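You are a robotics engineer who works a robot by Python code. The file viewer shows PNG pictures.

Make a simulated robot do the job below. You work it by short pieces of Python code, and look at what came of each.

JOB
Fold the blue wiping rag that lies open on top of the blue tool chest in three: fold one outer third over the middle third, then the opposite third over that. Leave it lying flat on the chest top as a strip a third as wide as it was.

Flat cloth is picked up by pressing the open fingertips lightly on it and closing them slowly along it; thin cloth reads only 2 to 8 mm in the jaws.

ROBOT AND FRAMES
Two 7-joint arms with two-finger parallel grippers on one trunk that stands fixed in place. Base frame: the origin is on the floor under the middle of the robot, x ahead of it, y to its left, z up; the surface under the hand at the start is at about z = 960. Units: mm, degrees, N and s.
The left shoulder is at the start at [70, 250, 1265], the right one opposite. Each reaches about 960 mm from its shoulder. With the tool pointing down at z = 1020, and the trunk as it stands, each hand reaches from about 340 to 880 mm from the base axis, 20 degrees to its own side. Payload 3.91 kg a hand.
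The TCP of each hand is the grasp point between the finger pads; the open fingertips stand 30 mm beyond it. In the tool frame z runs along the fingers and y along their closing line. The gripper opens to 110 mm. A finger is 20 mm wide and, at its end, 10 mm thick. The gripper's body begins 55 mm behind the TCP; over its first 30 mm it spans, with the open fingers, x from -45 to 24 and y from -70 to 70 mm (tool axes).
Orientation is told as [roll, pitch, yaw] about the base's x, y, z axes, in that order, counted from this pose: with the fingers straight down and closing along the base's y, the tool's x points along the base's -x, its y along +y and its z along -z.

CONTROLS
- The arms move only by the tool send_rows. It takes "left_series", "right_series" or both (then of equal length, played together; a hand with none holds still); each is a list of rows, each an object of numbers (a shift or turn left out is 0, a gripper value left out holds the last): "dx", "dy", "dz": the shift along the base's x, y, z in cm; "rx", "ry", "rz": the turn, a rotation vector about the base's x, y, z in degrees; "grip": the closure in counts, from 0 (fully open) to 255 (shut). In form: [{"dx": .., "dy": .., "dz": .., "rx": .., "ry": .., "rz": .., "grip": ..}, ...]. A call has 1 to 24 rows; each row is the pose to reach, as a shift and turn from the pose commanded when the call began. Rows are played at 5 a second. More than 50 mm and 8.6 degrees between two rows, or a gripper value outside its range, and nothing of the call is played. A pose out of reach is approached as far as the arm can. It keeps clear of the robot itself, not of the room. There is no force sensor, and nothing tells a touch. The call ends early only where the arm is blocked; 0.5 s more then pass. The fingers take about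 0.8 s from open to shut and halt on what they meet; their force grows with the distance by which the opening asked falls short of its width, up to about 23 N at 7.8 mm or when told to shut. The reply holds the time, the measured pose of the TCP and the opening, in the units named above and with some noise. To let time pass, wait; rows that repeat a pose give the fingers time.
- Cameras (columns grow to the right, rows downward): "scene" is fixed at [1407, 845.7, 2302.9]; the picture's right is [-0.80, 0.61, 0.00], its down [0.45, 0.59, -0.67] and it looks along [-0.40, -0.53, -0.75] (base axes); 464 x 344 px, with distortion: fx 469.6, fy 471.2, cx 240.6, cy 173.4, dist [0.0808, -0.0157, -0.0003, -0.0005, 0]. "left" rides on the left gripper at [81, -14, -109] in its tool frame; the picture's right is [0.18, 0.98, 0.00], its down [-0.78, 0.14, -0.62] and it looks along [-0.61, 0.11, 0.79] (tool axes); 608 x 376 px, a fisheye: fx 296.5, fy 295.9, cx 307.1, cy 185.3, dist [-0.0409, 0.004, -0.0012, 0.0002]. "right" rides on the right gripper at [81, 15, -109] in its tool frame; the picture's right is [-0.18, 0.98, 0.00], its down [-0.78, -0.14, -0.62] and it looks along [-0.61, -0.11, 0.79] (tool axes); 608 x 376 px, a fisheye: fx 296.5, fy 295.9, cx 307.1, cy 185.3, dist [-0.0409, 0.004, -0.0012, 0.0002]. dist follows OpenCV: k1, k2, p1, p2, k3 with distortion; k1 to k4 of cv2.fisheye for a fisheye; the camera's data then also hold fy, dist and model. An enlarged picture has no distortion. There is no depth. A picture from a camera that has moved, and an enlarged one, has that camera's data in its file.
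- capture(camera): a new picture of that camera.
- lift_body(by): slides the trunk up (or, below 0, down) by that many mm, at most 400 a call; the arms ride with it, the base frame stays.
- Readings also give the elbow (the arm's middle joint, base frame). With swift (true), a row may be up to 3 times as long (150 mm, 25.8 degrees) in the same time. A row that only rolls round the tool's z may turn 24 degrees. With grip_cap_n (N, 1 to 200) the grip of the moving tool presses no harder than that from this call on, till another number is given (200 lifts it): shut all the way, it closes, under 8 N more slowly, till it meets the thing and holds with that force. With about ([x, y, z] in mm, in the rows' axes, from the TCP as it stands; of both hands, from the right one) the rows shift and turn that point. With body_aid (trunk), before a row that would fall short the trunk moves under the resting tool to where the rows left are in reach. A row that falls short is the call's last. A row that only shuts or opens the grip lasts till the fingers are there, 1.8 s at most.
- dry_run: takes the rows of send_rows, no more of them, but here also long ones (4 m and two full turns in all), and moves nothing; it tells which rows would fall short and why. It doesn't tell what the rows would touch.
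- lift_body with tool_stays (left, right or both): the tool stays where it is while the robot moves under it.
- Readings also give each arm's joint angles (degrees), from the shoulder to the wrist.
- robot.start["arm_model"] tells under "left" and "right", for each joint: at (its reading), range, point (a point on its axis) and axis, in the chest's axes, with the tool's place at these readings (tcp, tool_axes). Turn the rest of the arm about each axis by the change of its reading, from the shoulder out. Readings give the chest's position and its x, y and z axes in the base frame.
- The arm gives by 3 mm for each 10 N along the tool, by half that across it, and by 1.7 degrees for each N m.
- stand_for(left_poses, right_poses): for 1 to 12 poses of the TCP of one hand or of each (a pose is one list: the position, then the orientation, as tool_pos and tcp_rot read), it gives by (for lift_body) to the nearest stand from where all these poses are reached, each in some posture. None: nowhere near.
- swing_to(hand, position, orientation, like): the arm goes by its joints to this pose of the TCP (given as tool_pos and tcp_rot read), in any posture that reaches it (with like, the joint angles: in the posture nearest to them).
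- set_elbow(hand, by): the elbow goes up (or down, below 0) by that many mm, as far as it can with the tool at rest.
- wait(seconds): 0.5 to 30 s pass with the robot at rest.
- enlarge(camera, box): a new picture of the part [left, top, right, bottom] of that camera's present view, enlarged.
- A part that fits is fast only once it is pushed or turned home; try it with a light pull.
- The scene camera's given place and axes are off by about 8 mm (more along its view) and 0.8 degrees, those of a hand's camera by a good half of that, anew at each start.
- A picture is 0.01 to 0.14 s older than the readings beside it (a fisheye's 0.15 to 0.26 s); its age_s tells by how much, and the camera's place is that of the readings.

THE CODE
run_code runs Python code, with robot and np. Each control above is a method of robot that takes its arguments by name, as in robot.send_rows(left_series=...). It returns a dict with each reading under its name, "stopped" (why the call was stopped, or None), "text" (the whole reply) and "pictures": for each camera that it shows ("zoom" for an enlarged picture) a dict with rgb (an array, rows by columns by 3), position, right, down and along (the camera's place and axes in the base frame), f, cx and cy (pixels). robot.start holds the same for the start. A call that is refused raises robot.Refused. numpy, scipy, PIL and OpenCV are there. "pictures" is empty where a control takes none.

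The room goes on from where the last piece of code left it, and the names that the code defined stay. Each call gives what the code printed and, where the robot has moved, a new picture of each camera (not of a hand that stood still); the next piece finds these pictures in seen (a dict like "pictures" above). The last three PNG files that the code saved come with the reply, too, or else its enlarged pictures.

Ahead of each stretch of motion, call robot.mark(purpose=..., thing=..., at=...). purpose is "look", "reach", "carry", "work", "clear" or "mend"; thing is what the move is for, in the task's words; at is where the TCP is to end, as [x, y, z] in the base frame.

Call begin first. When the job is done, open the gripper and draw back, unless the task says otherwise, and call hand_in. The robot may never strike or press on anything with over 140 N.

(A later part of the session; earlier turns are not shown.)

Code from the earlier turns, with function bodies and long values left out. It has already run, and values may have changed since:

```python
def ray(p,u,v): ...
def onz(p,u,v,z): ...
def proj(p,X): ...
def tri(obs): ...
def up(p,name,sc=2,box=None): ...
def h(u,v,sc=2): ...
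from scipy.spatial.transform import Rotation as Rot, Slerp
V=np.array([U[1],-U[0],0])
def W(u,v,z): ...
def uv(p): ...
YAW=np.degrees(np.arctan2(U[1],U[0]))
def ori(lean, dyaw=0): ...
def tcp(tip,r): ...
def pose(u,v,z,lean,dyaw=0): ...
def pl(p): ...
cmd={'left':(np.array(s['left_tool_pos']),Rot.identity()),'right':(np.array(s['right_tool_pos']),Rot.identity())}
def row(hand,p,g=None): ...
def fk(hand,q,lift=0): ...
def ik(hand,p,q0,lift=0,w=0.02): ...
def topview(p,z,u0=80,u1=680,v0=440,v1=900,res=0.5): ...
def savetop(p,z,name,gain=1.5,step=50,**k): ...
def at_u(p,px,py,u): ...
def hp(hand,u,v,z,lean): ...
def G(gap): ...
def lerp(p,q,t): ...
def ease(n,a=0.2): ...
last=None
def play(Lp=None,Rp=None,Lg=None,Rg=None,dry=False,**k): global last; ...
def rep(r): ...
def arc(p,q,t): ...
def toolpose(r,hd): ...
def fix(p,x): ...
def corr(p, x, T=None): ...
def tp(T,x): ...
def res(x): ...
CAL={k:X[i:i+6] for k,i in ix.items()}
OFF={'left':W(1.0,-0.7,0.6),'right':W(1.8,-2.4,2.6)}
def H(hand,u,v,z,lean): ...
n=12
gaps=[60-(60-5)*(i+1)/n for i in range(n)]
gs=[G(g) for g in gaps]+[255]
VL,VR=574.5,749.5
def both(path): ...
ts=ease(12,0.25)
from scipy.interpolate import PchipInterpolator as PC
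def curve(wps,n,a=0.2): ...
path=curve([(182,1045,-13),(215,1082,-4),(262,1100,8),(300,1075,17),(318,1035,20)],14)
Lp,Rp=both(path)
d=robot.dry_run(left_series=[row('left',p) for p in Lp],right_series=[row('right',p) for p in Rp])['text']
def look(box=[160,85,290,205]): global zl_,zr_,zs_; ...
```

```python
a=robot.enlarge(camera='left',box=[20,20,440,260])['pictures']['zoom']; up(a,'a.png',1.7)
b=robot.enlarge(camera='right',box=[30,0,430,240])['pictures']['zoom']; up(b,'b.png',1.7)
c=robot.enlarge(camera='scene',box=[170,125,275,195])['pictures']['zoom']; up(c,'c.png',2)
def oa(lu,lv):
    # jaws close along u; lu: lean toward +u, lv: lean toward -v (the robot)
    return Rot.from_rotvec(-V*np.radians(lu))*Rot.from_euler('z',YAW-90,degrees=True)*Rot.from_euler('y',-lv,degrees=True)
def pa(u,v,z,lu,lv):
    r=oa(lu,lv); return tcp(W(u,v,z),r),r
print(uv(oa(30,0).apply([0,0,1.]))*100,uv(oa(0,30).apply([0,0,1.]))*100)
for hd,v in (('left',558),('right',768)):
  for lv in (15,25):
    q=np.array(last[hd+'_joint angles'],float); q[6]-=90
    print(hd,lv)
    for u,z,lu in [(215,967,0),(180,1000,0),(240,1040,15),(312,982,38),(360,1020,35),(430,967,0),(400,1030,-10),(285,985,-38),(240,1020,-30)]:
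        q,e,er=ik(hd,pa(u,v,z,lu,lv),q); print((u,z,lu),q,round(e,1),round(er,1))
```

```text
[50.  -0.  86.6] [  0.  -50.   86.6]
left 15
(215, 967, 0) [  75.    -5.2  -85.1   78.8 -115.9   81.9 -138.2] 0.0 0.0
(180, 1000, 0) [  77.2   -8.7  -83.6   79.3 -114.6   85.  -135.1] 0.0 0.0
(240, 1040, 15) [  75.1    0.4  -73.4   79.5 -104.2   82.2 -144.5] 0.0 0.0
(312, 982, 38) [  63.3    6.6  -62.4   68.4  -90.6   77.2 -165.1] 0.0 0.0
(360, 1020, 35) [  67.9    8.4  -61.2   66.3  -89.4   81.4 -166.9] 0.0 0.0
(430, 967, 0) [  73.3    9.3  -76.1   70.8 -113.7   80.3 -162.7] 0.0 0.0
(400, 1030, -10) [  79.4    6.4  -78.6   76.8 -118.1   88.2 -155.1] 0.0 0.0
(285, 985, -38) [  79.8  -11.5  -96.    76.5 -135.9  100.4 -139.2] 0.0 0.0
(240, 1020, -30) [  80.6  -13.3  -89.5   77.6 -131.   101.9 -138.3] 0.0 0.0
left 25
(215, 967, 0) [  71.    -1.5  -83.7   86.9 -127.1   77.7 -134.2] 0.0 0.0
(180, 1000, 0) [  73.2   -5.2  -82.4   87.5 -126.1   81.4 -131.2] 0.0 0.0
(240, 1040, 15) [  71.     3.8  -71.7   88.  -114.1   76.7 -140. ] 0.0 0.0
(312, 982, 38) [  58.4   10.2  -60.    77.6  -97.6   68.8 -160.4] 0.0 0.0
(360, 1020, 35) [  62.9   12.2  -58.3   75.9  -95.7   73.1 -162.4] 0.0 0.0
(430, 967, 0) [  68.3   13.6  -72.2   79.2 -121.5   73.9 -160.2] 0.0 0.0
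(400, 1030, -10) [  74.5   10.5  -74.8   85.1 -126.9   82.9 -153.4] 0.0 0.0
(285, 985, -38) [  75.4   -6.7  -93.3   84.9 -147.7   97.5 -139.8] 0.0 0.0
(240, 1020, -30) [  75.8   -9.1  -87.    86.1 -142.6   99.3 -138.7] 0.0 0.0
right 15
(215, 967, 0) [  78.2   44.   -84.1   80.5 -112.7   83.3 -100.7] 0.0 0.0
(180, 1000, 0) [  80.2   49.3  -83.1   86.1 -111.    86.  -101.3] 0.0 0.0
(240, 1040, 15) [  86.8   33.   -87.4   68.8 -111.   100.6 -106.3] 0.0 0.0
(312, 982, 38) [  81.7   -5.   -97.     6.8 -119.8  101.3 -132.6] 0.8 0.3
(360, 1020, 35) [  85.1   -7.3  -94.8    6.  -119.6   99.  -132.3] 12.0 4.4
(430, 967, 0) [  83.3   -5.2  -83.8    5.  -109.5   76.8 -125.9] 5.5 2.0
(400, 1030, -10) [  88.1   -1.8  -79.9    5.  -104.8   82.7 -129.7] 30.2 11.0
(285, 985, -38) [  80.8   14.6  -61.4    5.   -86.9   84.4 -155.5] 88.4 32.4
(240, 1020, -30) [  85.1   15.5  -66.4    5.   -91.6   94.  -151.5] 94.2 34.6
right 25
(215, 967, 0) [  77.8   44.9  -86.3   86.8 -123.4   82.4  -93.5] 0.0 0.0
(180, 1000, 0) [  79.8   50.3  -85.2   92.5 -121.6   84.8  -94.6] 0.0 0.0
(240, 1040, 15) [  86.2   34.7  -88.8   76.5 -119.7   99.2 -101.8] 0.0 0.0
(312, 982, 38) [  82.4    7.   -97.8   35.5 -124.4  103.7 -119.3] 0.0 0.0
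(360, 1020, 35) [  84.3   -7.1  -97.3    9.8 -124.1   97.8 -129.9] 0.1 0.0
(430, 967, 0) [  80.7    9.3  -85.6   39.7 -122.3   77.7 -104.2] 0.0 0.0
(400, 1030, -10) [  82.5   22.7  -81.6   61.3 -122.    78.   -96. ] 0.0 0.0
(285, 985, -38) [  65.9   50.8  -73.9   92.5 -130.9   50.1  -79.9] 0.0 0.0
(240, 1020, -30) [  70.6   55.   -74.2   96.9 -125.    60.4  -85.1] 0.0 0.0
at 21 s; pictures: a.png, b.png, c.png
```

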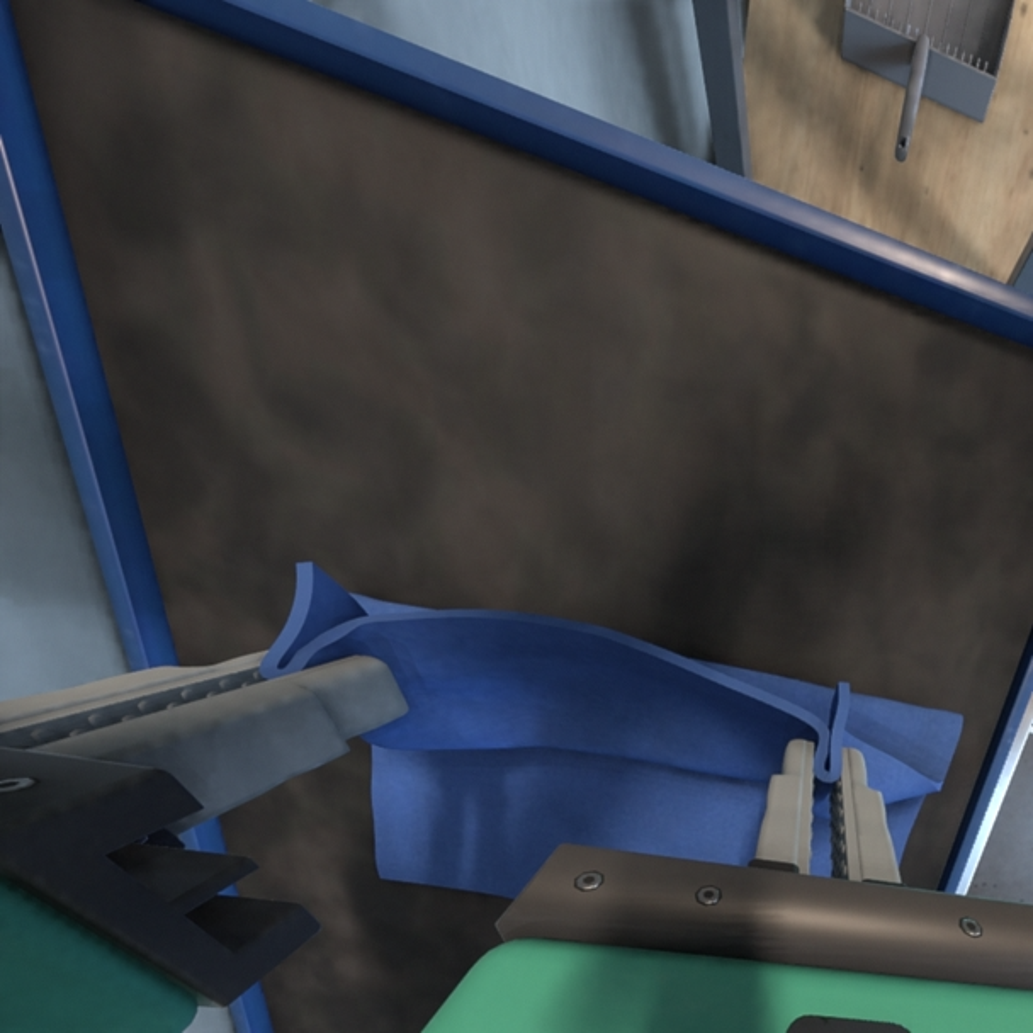

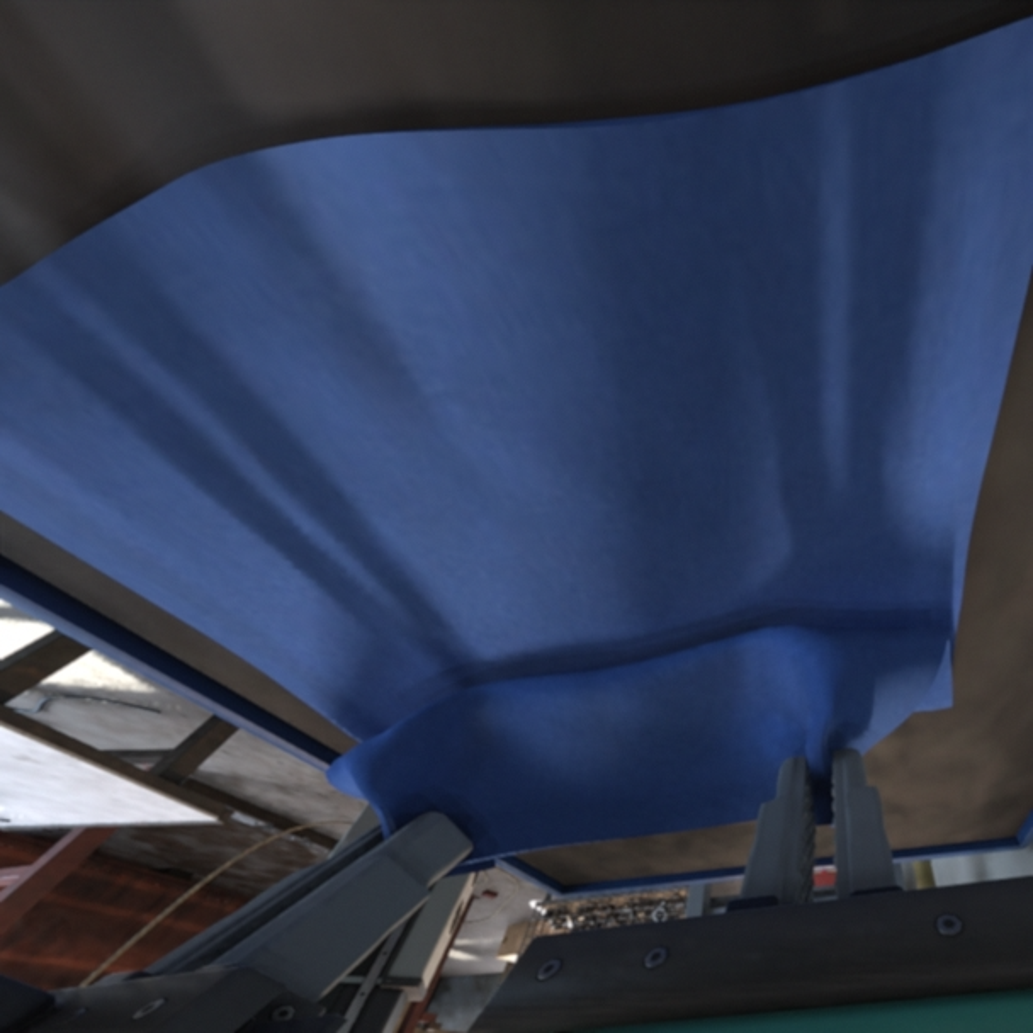

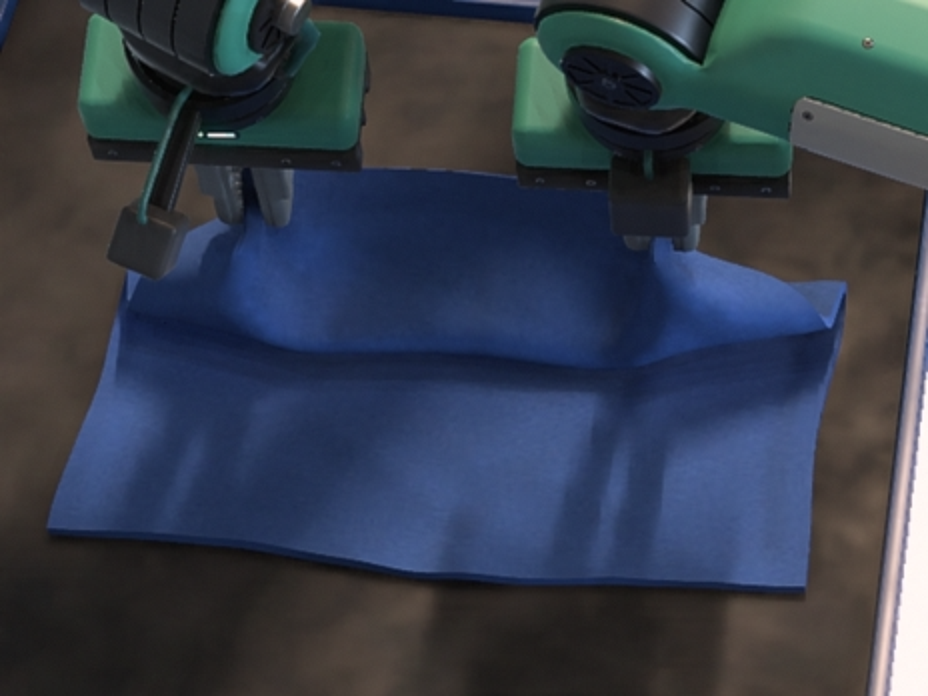

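```python
w=[(318,1035,20,0),(270,1040,2,0),(222,1018,-12,0),(201,988,-16,0.5),(197,965.4,-16,4)]
path=curve(w,13)
Lp=[H('left',u,VL+i,z,l) for u,z,l,i in path]; Rp=[H('right',u-5,VR-i,z,l) for u,z,l,i in path]
d=robot.dry_run(left_series=[row('left',p) for p in Lp],right_series=[row('right',p) for p in Rp])['text'];print(d)
if 'every row' in d:
    robot.mark(purpose='mend',thing='blue wiping rag',at=[float(x) for x in Lp[-1][0]])
    r=play(Lp,Rp)
    look()
    up(robot.enlarge(camera='left',box=[20,40,440,230])['pictures']['zoom'],'c.png',1.7)
```

```text
every row is in reach
t 23.8 stopped None
left tip uvz [194.8 577.8 967. ] err uvz [-1.  -1.3  2.3] rot err [-0.1  0.3  0.1] gap 8.6 q [82.2, -22.5, -93.8, 56.0, -108.0, 94.9, -52.6] elbow [ 342.3  266.9 1213.6]
right tip uvz [191.5 745.9 965.9] err uvz [ 1.4 -1.9  3.2] rot err [0.1 0.3 0.2] gap 8.8 q [71.2, 53.7, -74.1, 85.0, -95.8, 74.5, -19.5] elbow [-211.5  604.5 1189. ]
at 24 s; pictures: scene, right, left, a.png, b.png, c.png
```

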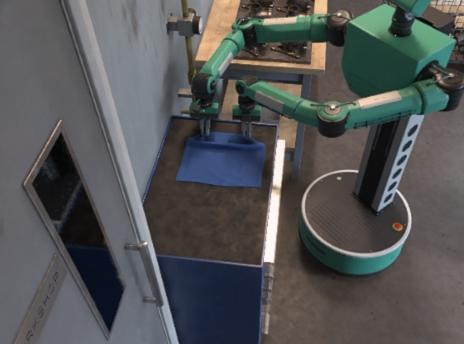

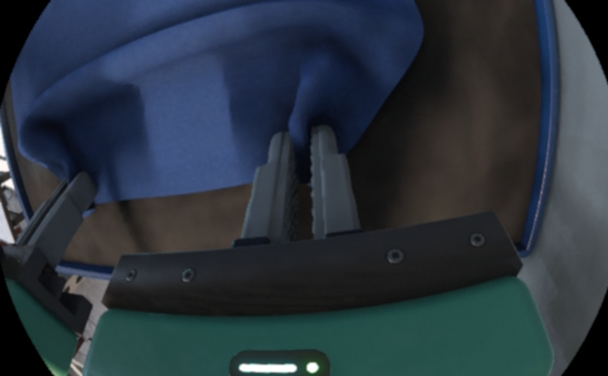

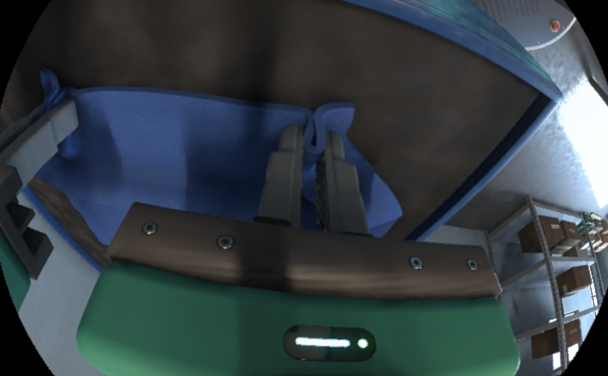

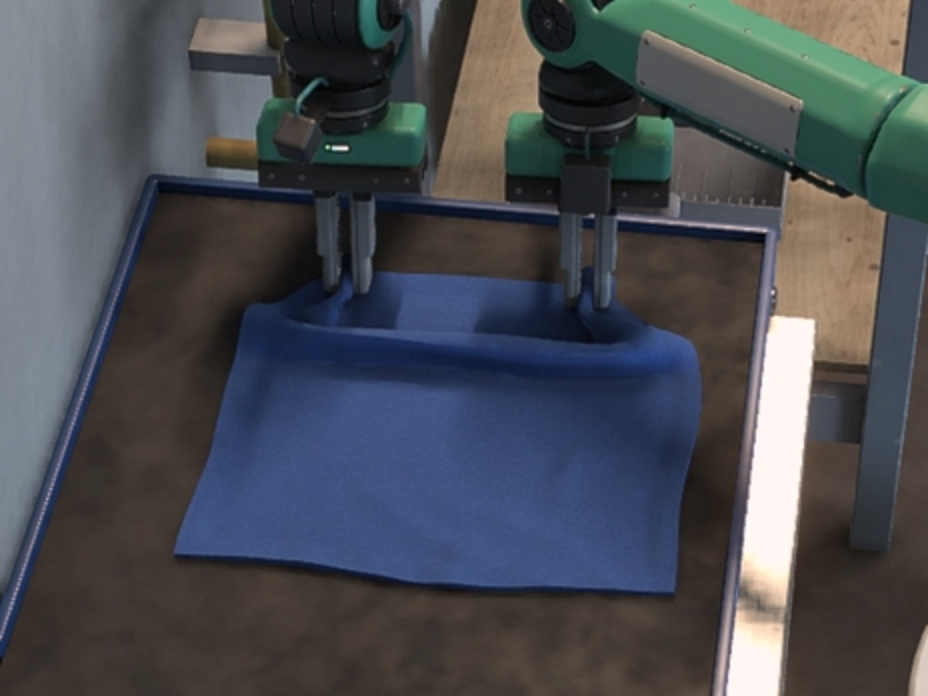

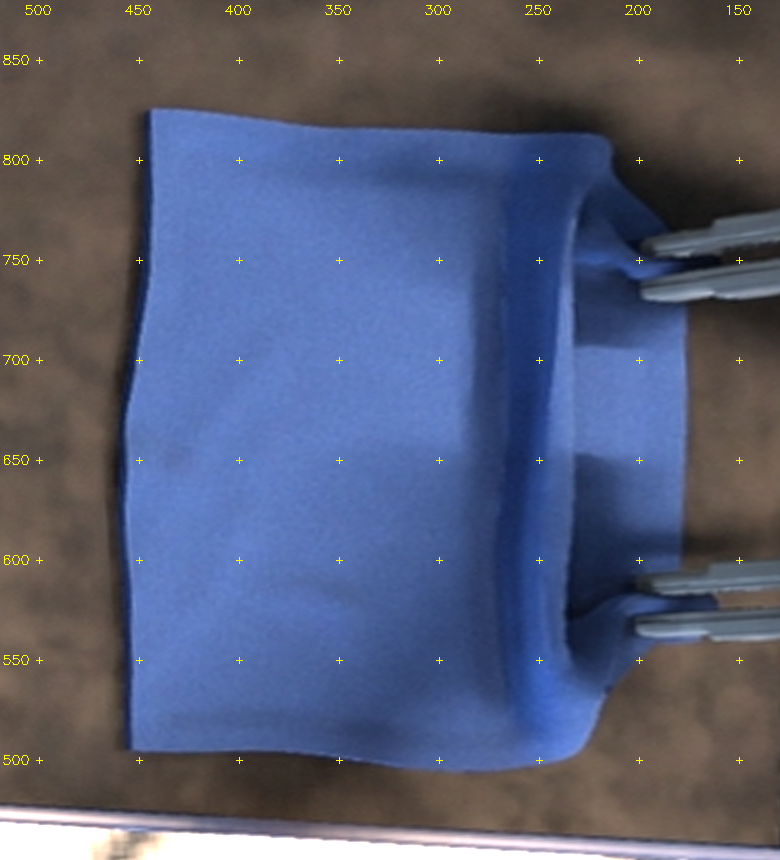

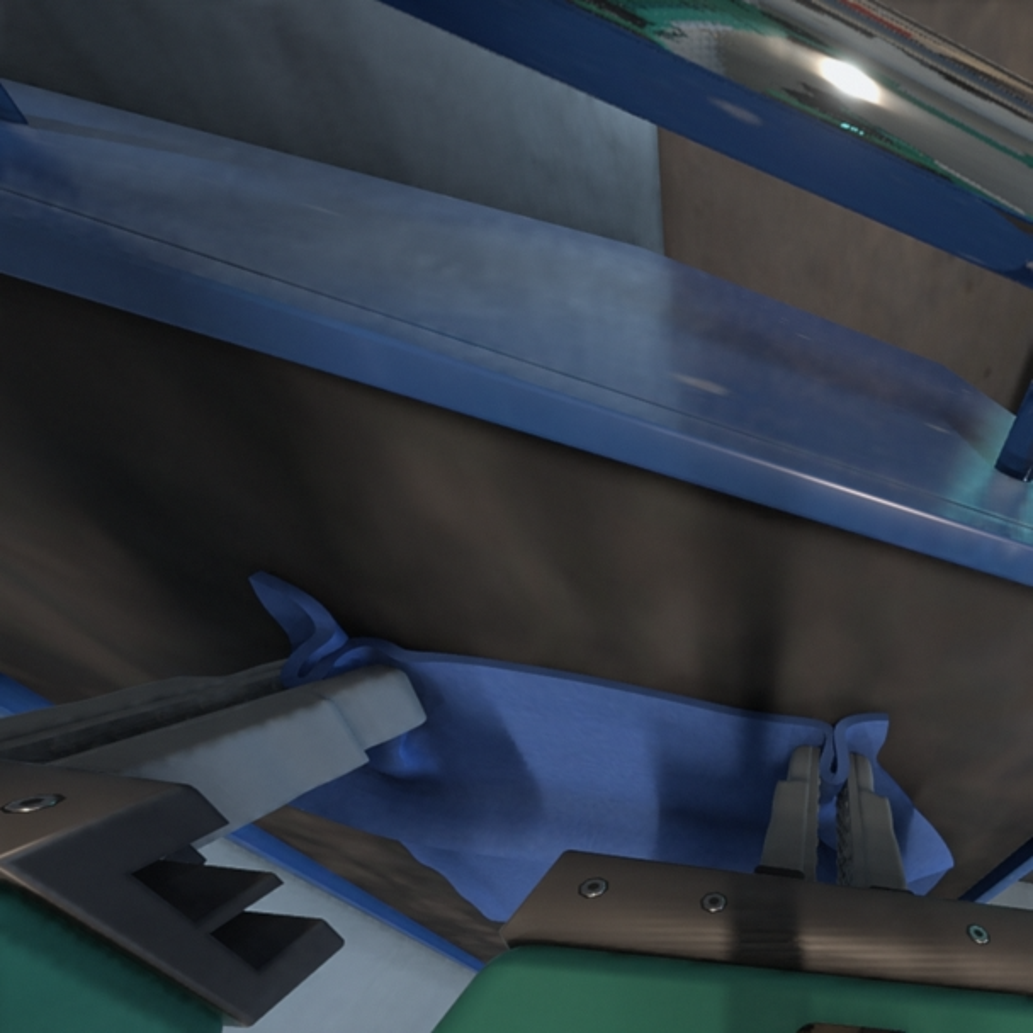

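```python
n=7
gaps=[8.7+(60-8.7)*(i+1)/n for i in range(n)]
Lp=[H('left',197,578.5-31*(i+1)/n,965.6,-16) for i in range(n)]; Rp=[H('right',192,745.5+31*(i+1)/n,965.2,-16) for i in range(n)]
gs=[G(g) for g in gaps]
Lp+= [H('left',197,547.5,972,-16),H('left',197,547.5,988,-15)]; Rp+=[H('right',192,776.5,972,-16),H('right',192,776.5,988,-15)]; gs+=[G(60)]*2
def HA(hand,u,v,z,lu,lv=25):
    p=pa(u,v,z,lu,lv); return p[0]-OFF[hand],p[1]
tl=HA('left',195,556,1005,0); tr=HA('right',192,768,1005,0)
ts=ease(14,0.12)
L0,R0p=Lp[-1],Rp[-1]
def lift_first(p,q,t):
    x,r=lerp(p,q,t); x=x.copy(); x[2]=p[0][2]+(q[0][2]-p[0][2])*min(1,t*4)+8*np.sin(np.pi*t); return x,r
Lp+=[lift_first(L0,tl,t) for t in ts]; Rp+=[lift_first(R0p,tr,t) for t in ts]; gs+=[G(60-28*t) for t in ts]
print(len(Lp),max(np.degrees((Lp[i+1][1]*Lp[i][1].inv()).magnitude()) for i in range(len(Lp)-1)),max(np.degrees((Rp[i+1][1]*Rp[i][1].inv()).magnitude()) for i in range(len(Lp)-1)))
d=robot.dry_run(left_series=[row('left',p) for p in Lp],right_series=[row('right',p) for p in Rp])['text'];print(d)
if 'every row' in d:
    robot.mark(purpose='mend',thing='blue wiping rag',at=[float(x) for x in Lp[-1][0]])
    r=play(Lp,Rp,gs,gs)
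    look()
```

```text
23 7.3043839617379716 7.811815318260753
every row is in reach
t 28.9 stopped None
left tip uvz [ 193.8  555.1 1004.9] err uvz [-0.2 -1.6  0.5] rot err [ 0.1 -0.1 -0.2] gap 32.0 q [88.2, -3.1, -96.5, 89.5, -112.7, 68.7, -123.9] elbow [ 465.9  213.5 1245.4]
right tip uvz [ 191.3  767.6 1003.7] err uvz [ 0.9 -2.7  1.3] rot err [ 0.3 -0.   0.1] gap 32.3 q [84.4, 49.6, -90.3, 92.5, -118.9, 83.4, -92.9] elbow [-178.7  617.  1232.4]
at 29 s; pictures: scene, right, left, a.png, b.png
```

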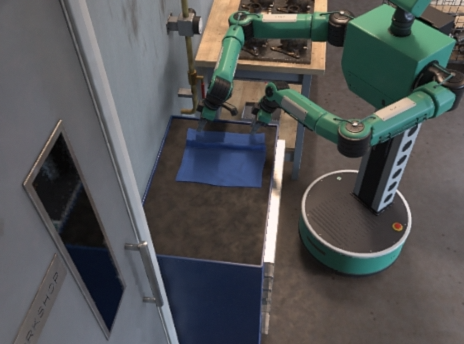

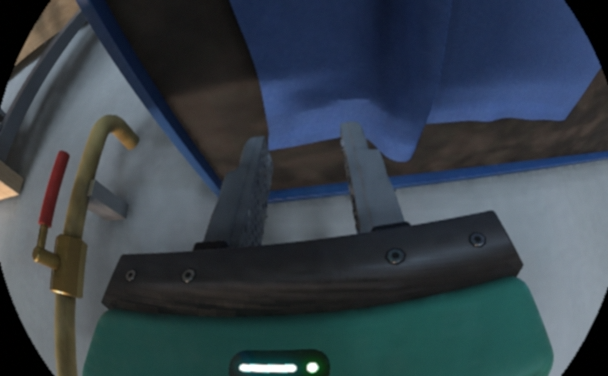

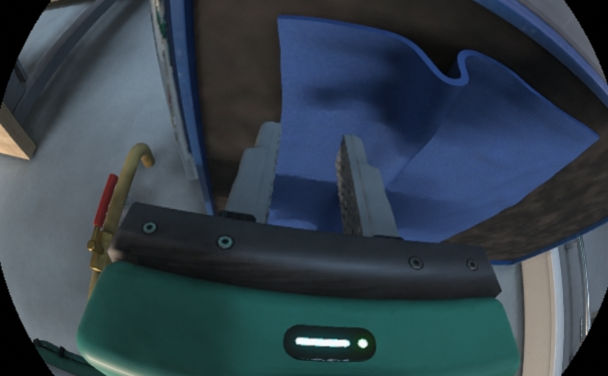

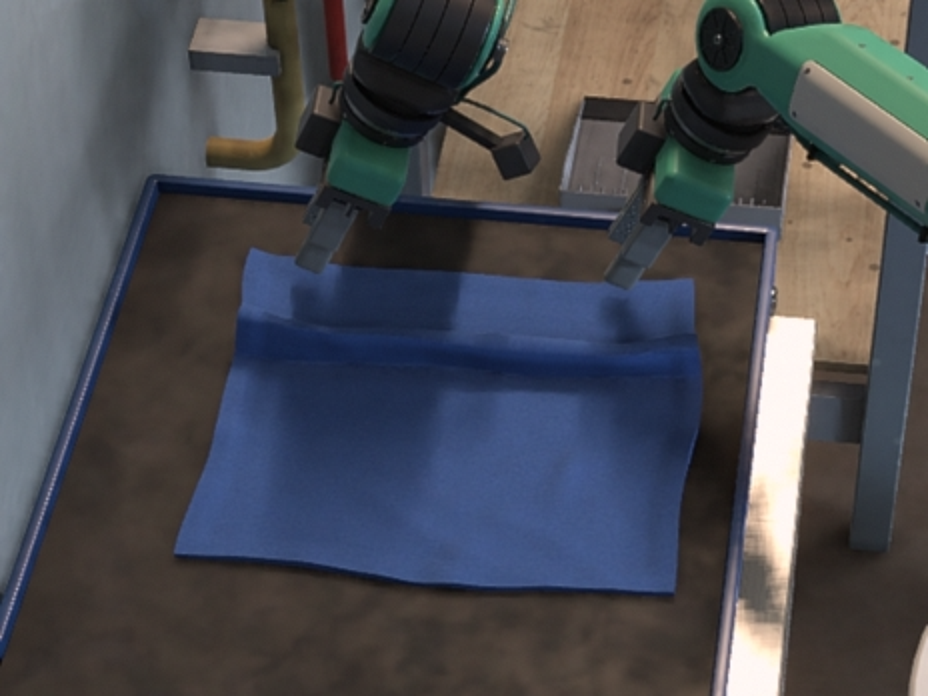

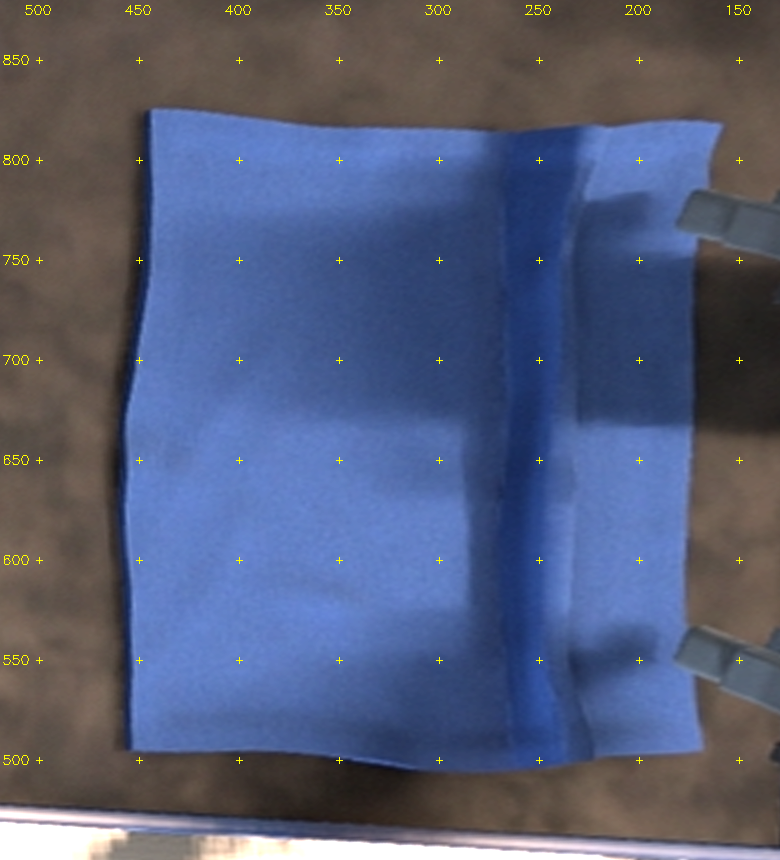

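```python
def hcam(hd,box=None):
    p=(robot.enlarge(camera=hd,box=box)['pictures']['zoom'] if box else robot.capture(camera=hd)['pictures'][hd])
    return corr(p,CAL[hd],toolpose(last,hd))
a=hcam('left',[220,0,500,230]); b=hcam('right',[200,0,480,230])
savetop(a,966,'a.png',u0=140,u1=320,v0=480,v1=660,res=0.25,step=10 if False else 20,gain=1.8)
savetop(b,966,'b.png',u0=140,u1=320,v0=680,v1=860,res=0.25,step=20,gain=1.8)
up(a,'c.png',1.6)
def edge(p,z,v,u0,u1,side):
    im,us,vs=topview(p,z,u0=u0,u1=u1,v0=v-1,v1=v+1,res=0.25)
    m=(im[...,2].astype(float)-im[...,0]).mean(0)>18
    return (us[m].min() if side<0 else us[m].max()) if m.any() else None
print([edge(a,966,v,150,200,-1) for v in (510,530,550,560,570)],[edge(b,966,v,150,200,-1) for v in (740,760,770,790,810)])
```

```text
[np.float64(167.0), np.float64(170.5), np.float64(172.5), np.float64(174.0), np.float64(175.0)] [np.float64(170.75), np.float64(168.75), np.float64(167.25), np.float64(164.25), np.float64(150.0)]
at 29 s; pictures: a.png, b.png, c.png
```

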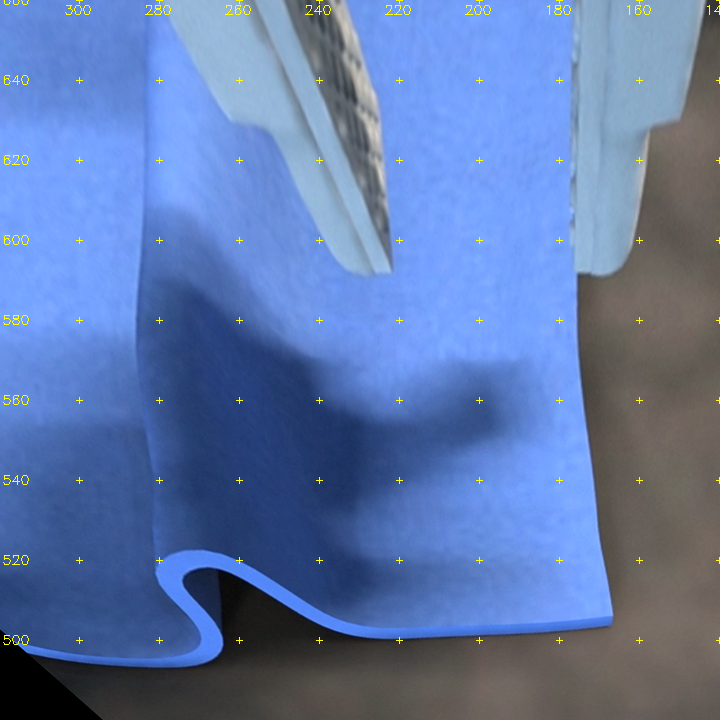

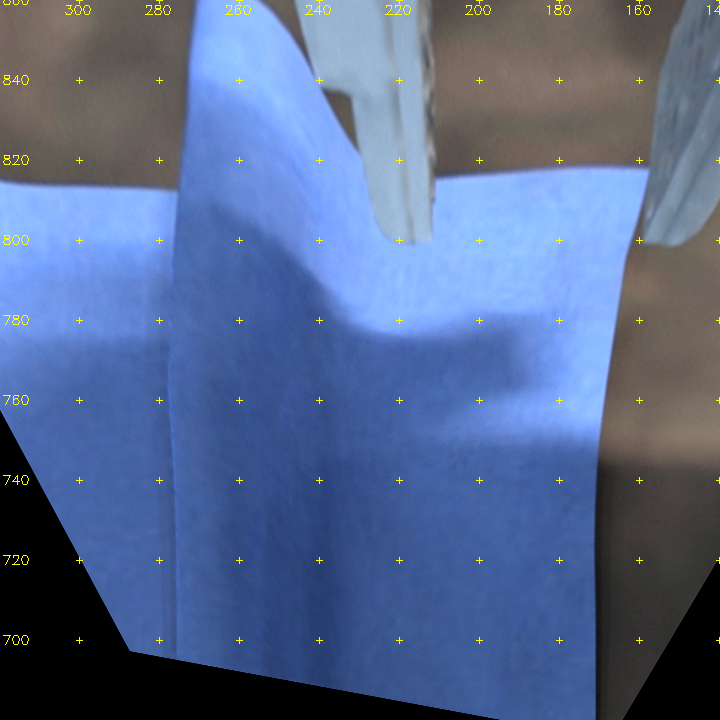

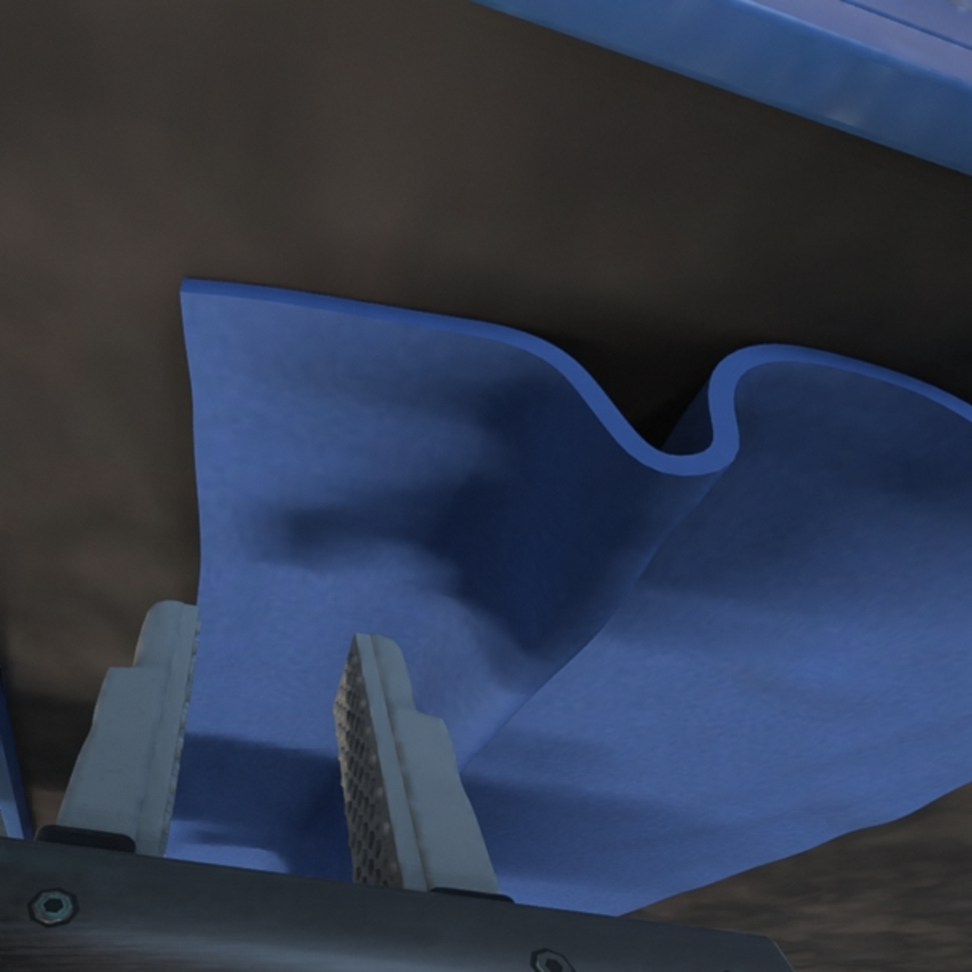

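```python
VL,VR=563,774
tl=HA('left',194.3,VL,966.3,0); tr=HA('right',188.3,VR,965.9,0)
ts=[.25,.55,.78,.92,1,1]
Lp=[lerp(cmd['left'],tl,t) for t in ts];Rp=[lerp(cmd['right'],tr,t) for t in ts]; gs=[G(32)]*len(ts)
n=6
for i in range(n):
    g=32-(32-8)*(i+1)/n
    Lp.append(HA('left',194.3+.4*(i+1),VL,966.3,0));Rp.append(HA('right',188.3+.4*(i+1),VR,965.9,0));gs.append(G(g))
Lp.append(Lp[-1]);Rp.append(Rp[-1]);gs.append(255)
robot.mark(purpose='reach',thing='blue wiping rag',at=[float(x) for x in Lp[-1][0]])
r=play(Lp,Rp,gs,gs)
a=robot.enlarge(camera='left',box=[220,30,420,200])['pictures']['zoom']
b=robot.enlarge(camera='right',box=[210,40,410,210])['pictures']['zoom']
c=robot.enlarge(camera='scene',box=[170,115,280,195])['pictures']['zoom']
```

```text
t 32.2 stopped None
left tip uvz [196.5 563.  968.3] err uvz [ 0.6 -0.6  2.6] rot err [ 0.3 -0.1  0.3] gap 3.8 q [85.3, -4.1, -99.1, 86.7, -115.3, 66.0, -123.7] elbow [ 459.4  213.8 1229. ]
right tip uvz [188.8 774.9 967.2] err uvz [-0.1 -1.6  3.9] rot err [ 0.  -0.1 -0.2] gap 3.8 q [81.3, 49.0, -91.3, 90.2, -121.2, 80.0, -92.5] elbow [-174.5  614.5 1221.9]
at 32 s; pictures: scene, right, left, 057_zoom.png, 058_zoom.png, 059_zoom.png
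```

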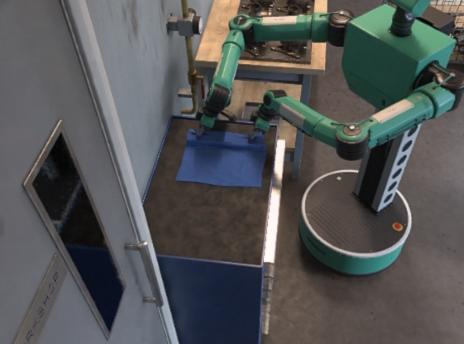

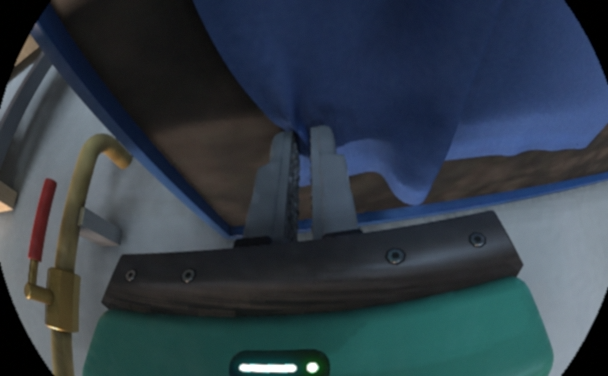

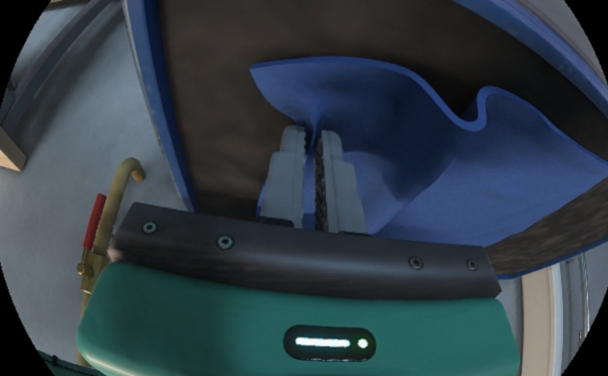

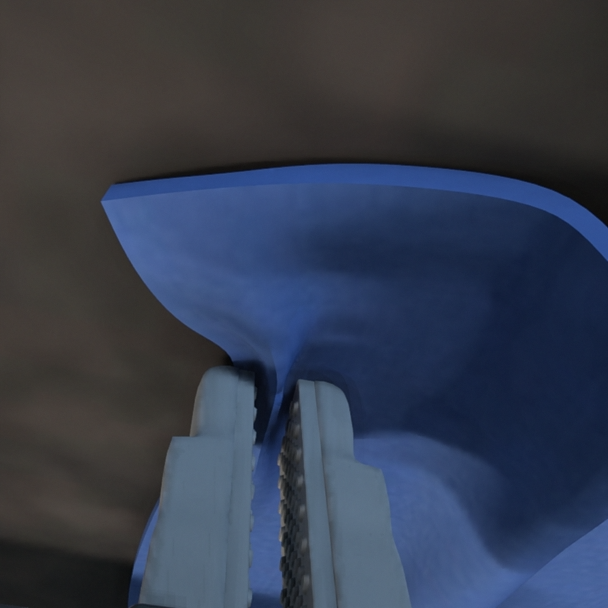

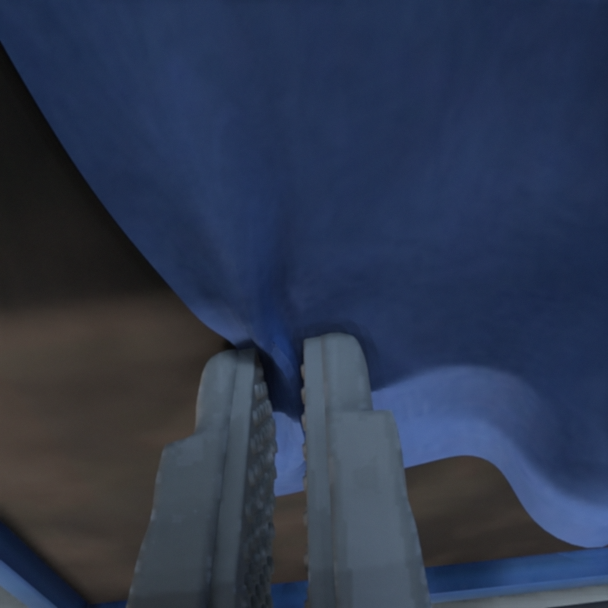

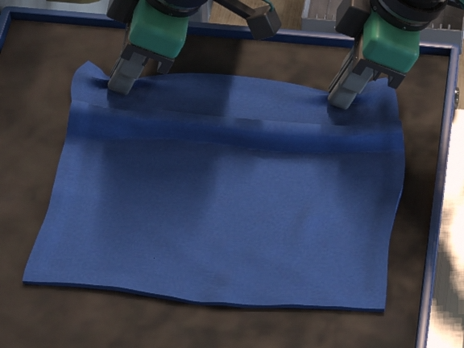

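```python
def bothA(path,du=-9):
    return [HA('left',u,VL,z,l) for u,z,l in path],[HA('right',u+du,VR,z,l) for u,z,l in path]
path=curve([(196.7,966.3,0),(193,992,0),(198,1018,3),(222,1034,10)],9,0.25)
Lp,Rp=bothA(path)
robot.mark(purpose='work',thing='blue wiping rag',at=[float(x) for x in Lp[-1][0]])
r=play(Lp,Rp)
look()
up(robot.enlarge(camera='left',box=[200,0,500,220])['pictures']['zoom'],'c.png',1.5)
```

```text
t 34.4 stopped None
left tip uvz [ 221.2  561.9 1033.2] err uvz [ 0.2 -1.8 -0.2] rot err [-0.1 -0.1 -0. ] gap 3.9 q [86.9, 2.8, -91.1, 88.9, -105.1, 64.2, -130.4] elbow [ 496.5  187.9 1242.5]
right tip uvz [ 212.1  773.7 1034. ] err uvz [ 1.  -2.7  2.6] rot err [ 0.  -0.  -0.1] gap 3.5 q [88.2, 41.7, -91.7, 84.0, -117.2, 93.6, -98.3] elbow [-123.4  620.1 1252.9]
at 34 s; pictures: scene, right, left, a.png, b.png, c.png
```

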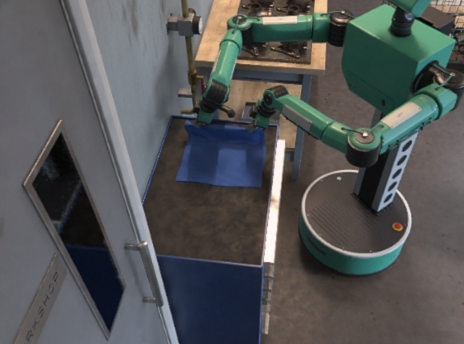

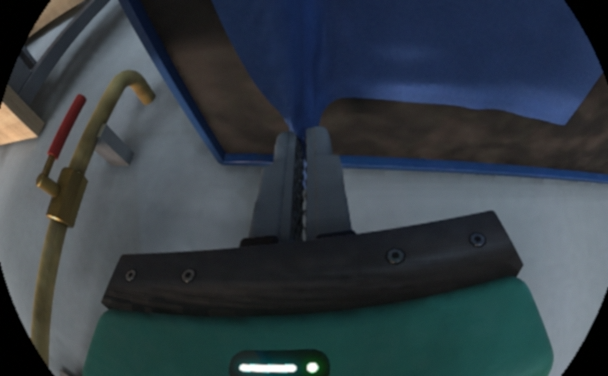

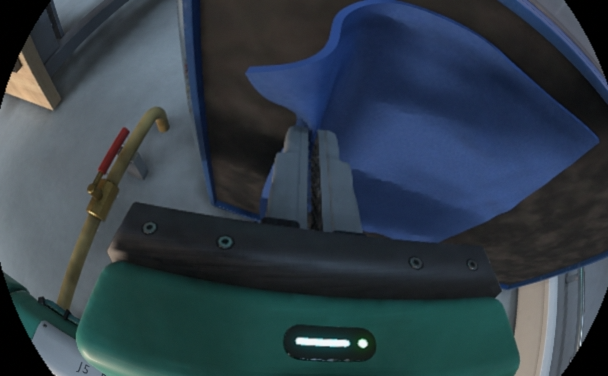

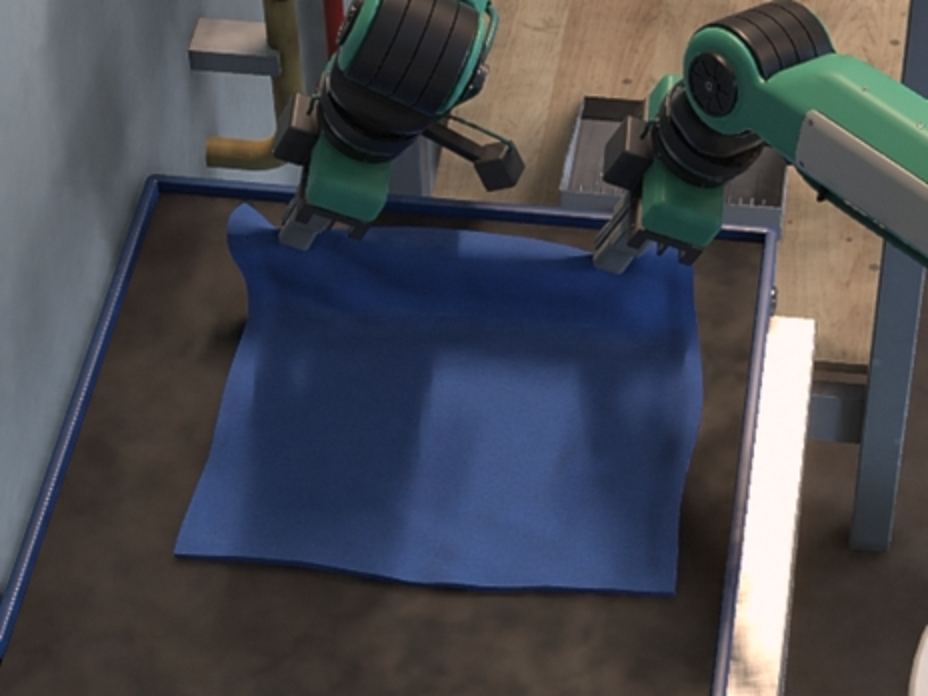

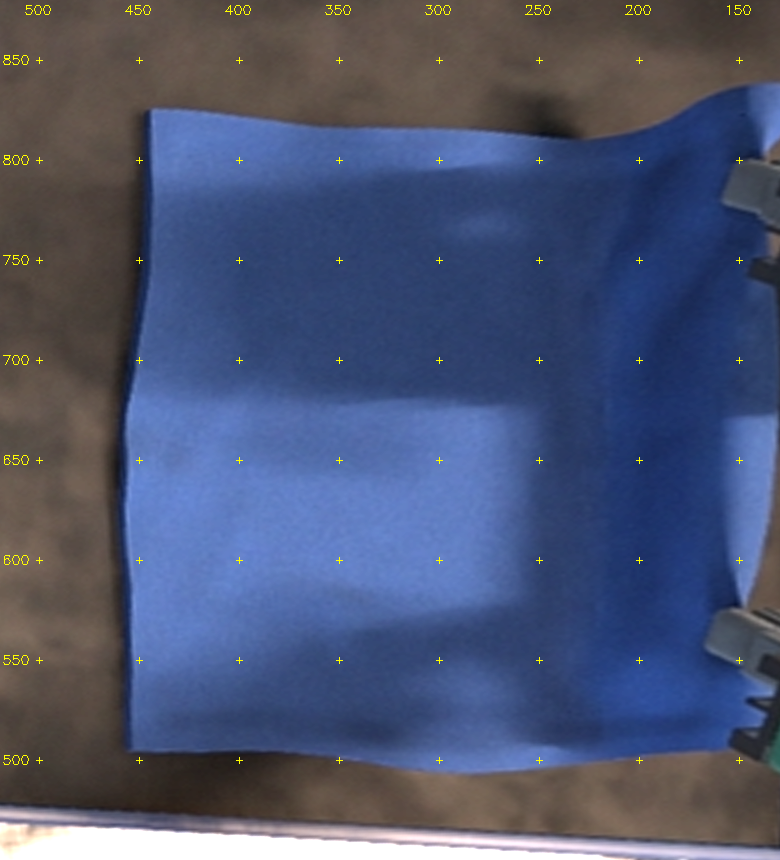

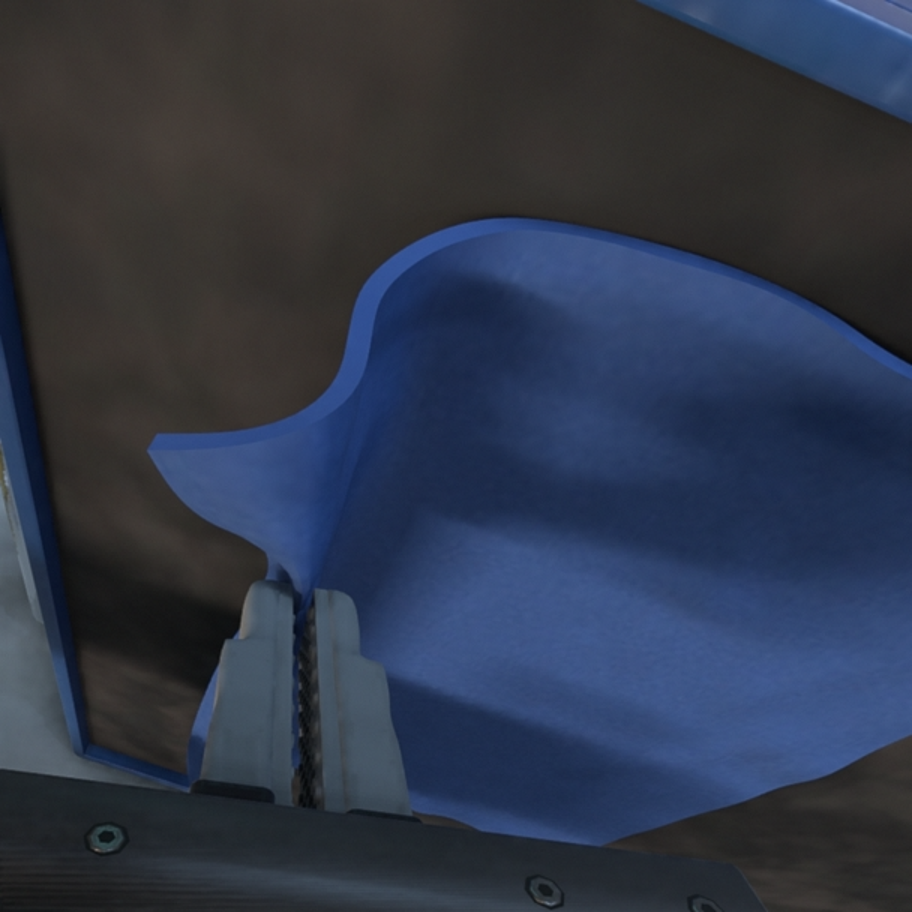

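```python
path=curve([(222,1034,10),(250,1036,22),(283,1020,36),(302,998,43),(308,984,45)],11,0.25)
Lp,Rp=bothA(path)
d=robot.dry_run(left_series=[row('left',p) for p in Lp],right_series=[row('right',p) for p in Rp])['text'];print(d)
if 'every row' in d:
    robot.mark(purpose='work',thing='blue wiping rag',at=[float(x) for x in Lp[-1][0]])
    r=play(Lp,Rp)
    look()
    up(robot.enlarge(camera='left',box=[180,0,480,220])['pictures']['zoom'],'c.png',1.5)
```

```text
every row is in reach
t 37.8 stopped None
left tip uvz [306.6 563.  982.7] err uvz [-0.5 -0.7 -0.6] rot err [ 0.1 -0.3 -0.1] gap 3.2 q [67.6, 14.2, -75.5, 76.2, -77.3, 55.9, -163.3] elbow [ 536.   108.2 1119. ]
right tip uvz [297.4 773.3 982.4] err uvz [ 0.3 -3.1  1. ] rot err [-0.1  0.2 -0.1] gap 3.4 q [83.8, 5.8, -105.7, 33.6, -120.4, 105.9, -122.1] elbow [ 110.1  527.9 1214.6]
at 38 s; pictures: scene, right, left, a.png, b.png, c.png
```

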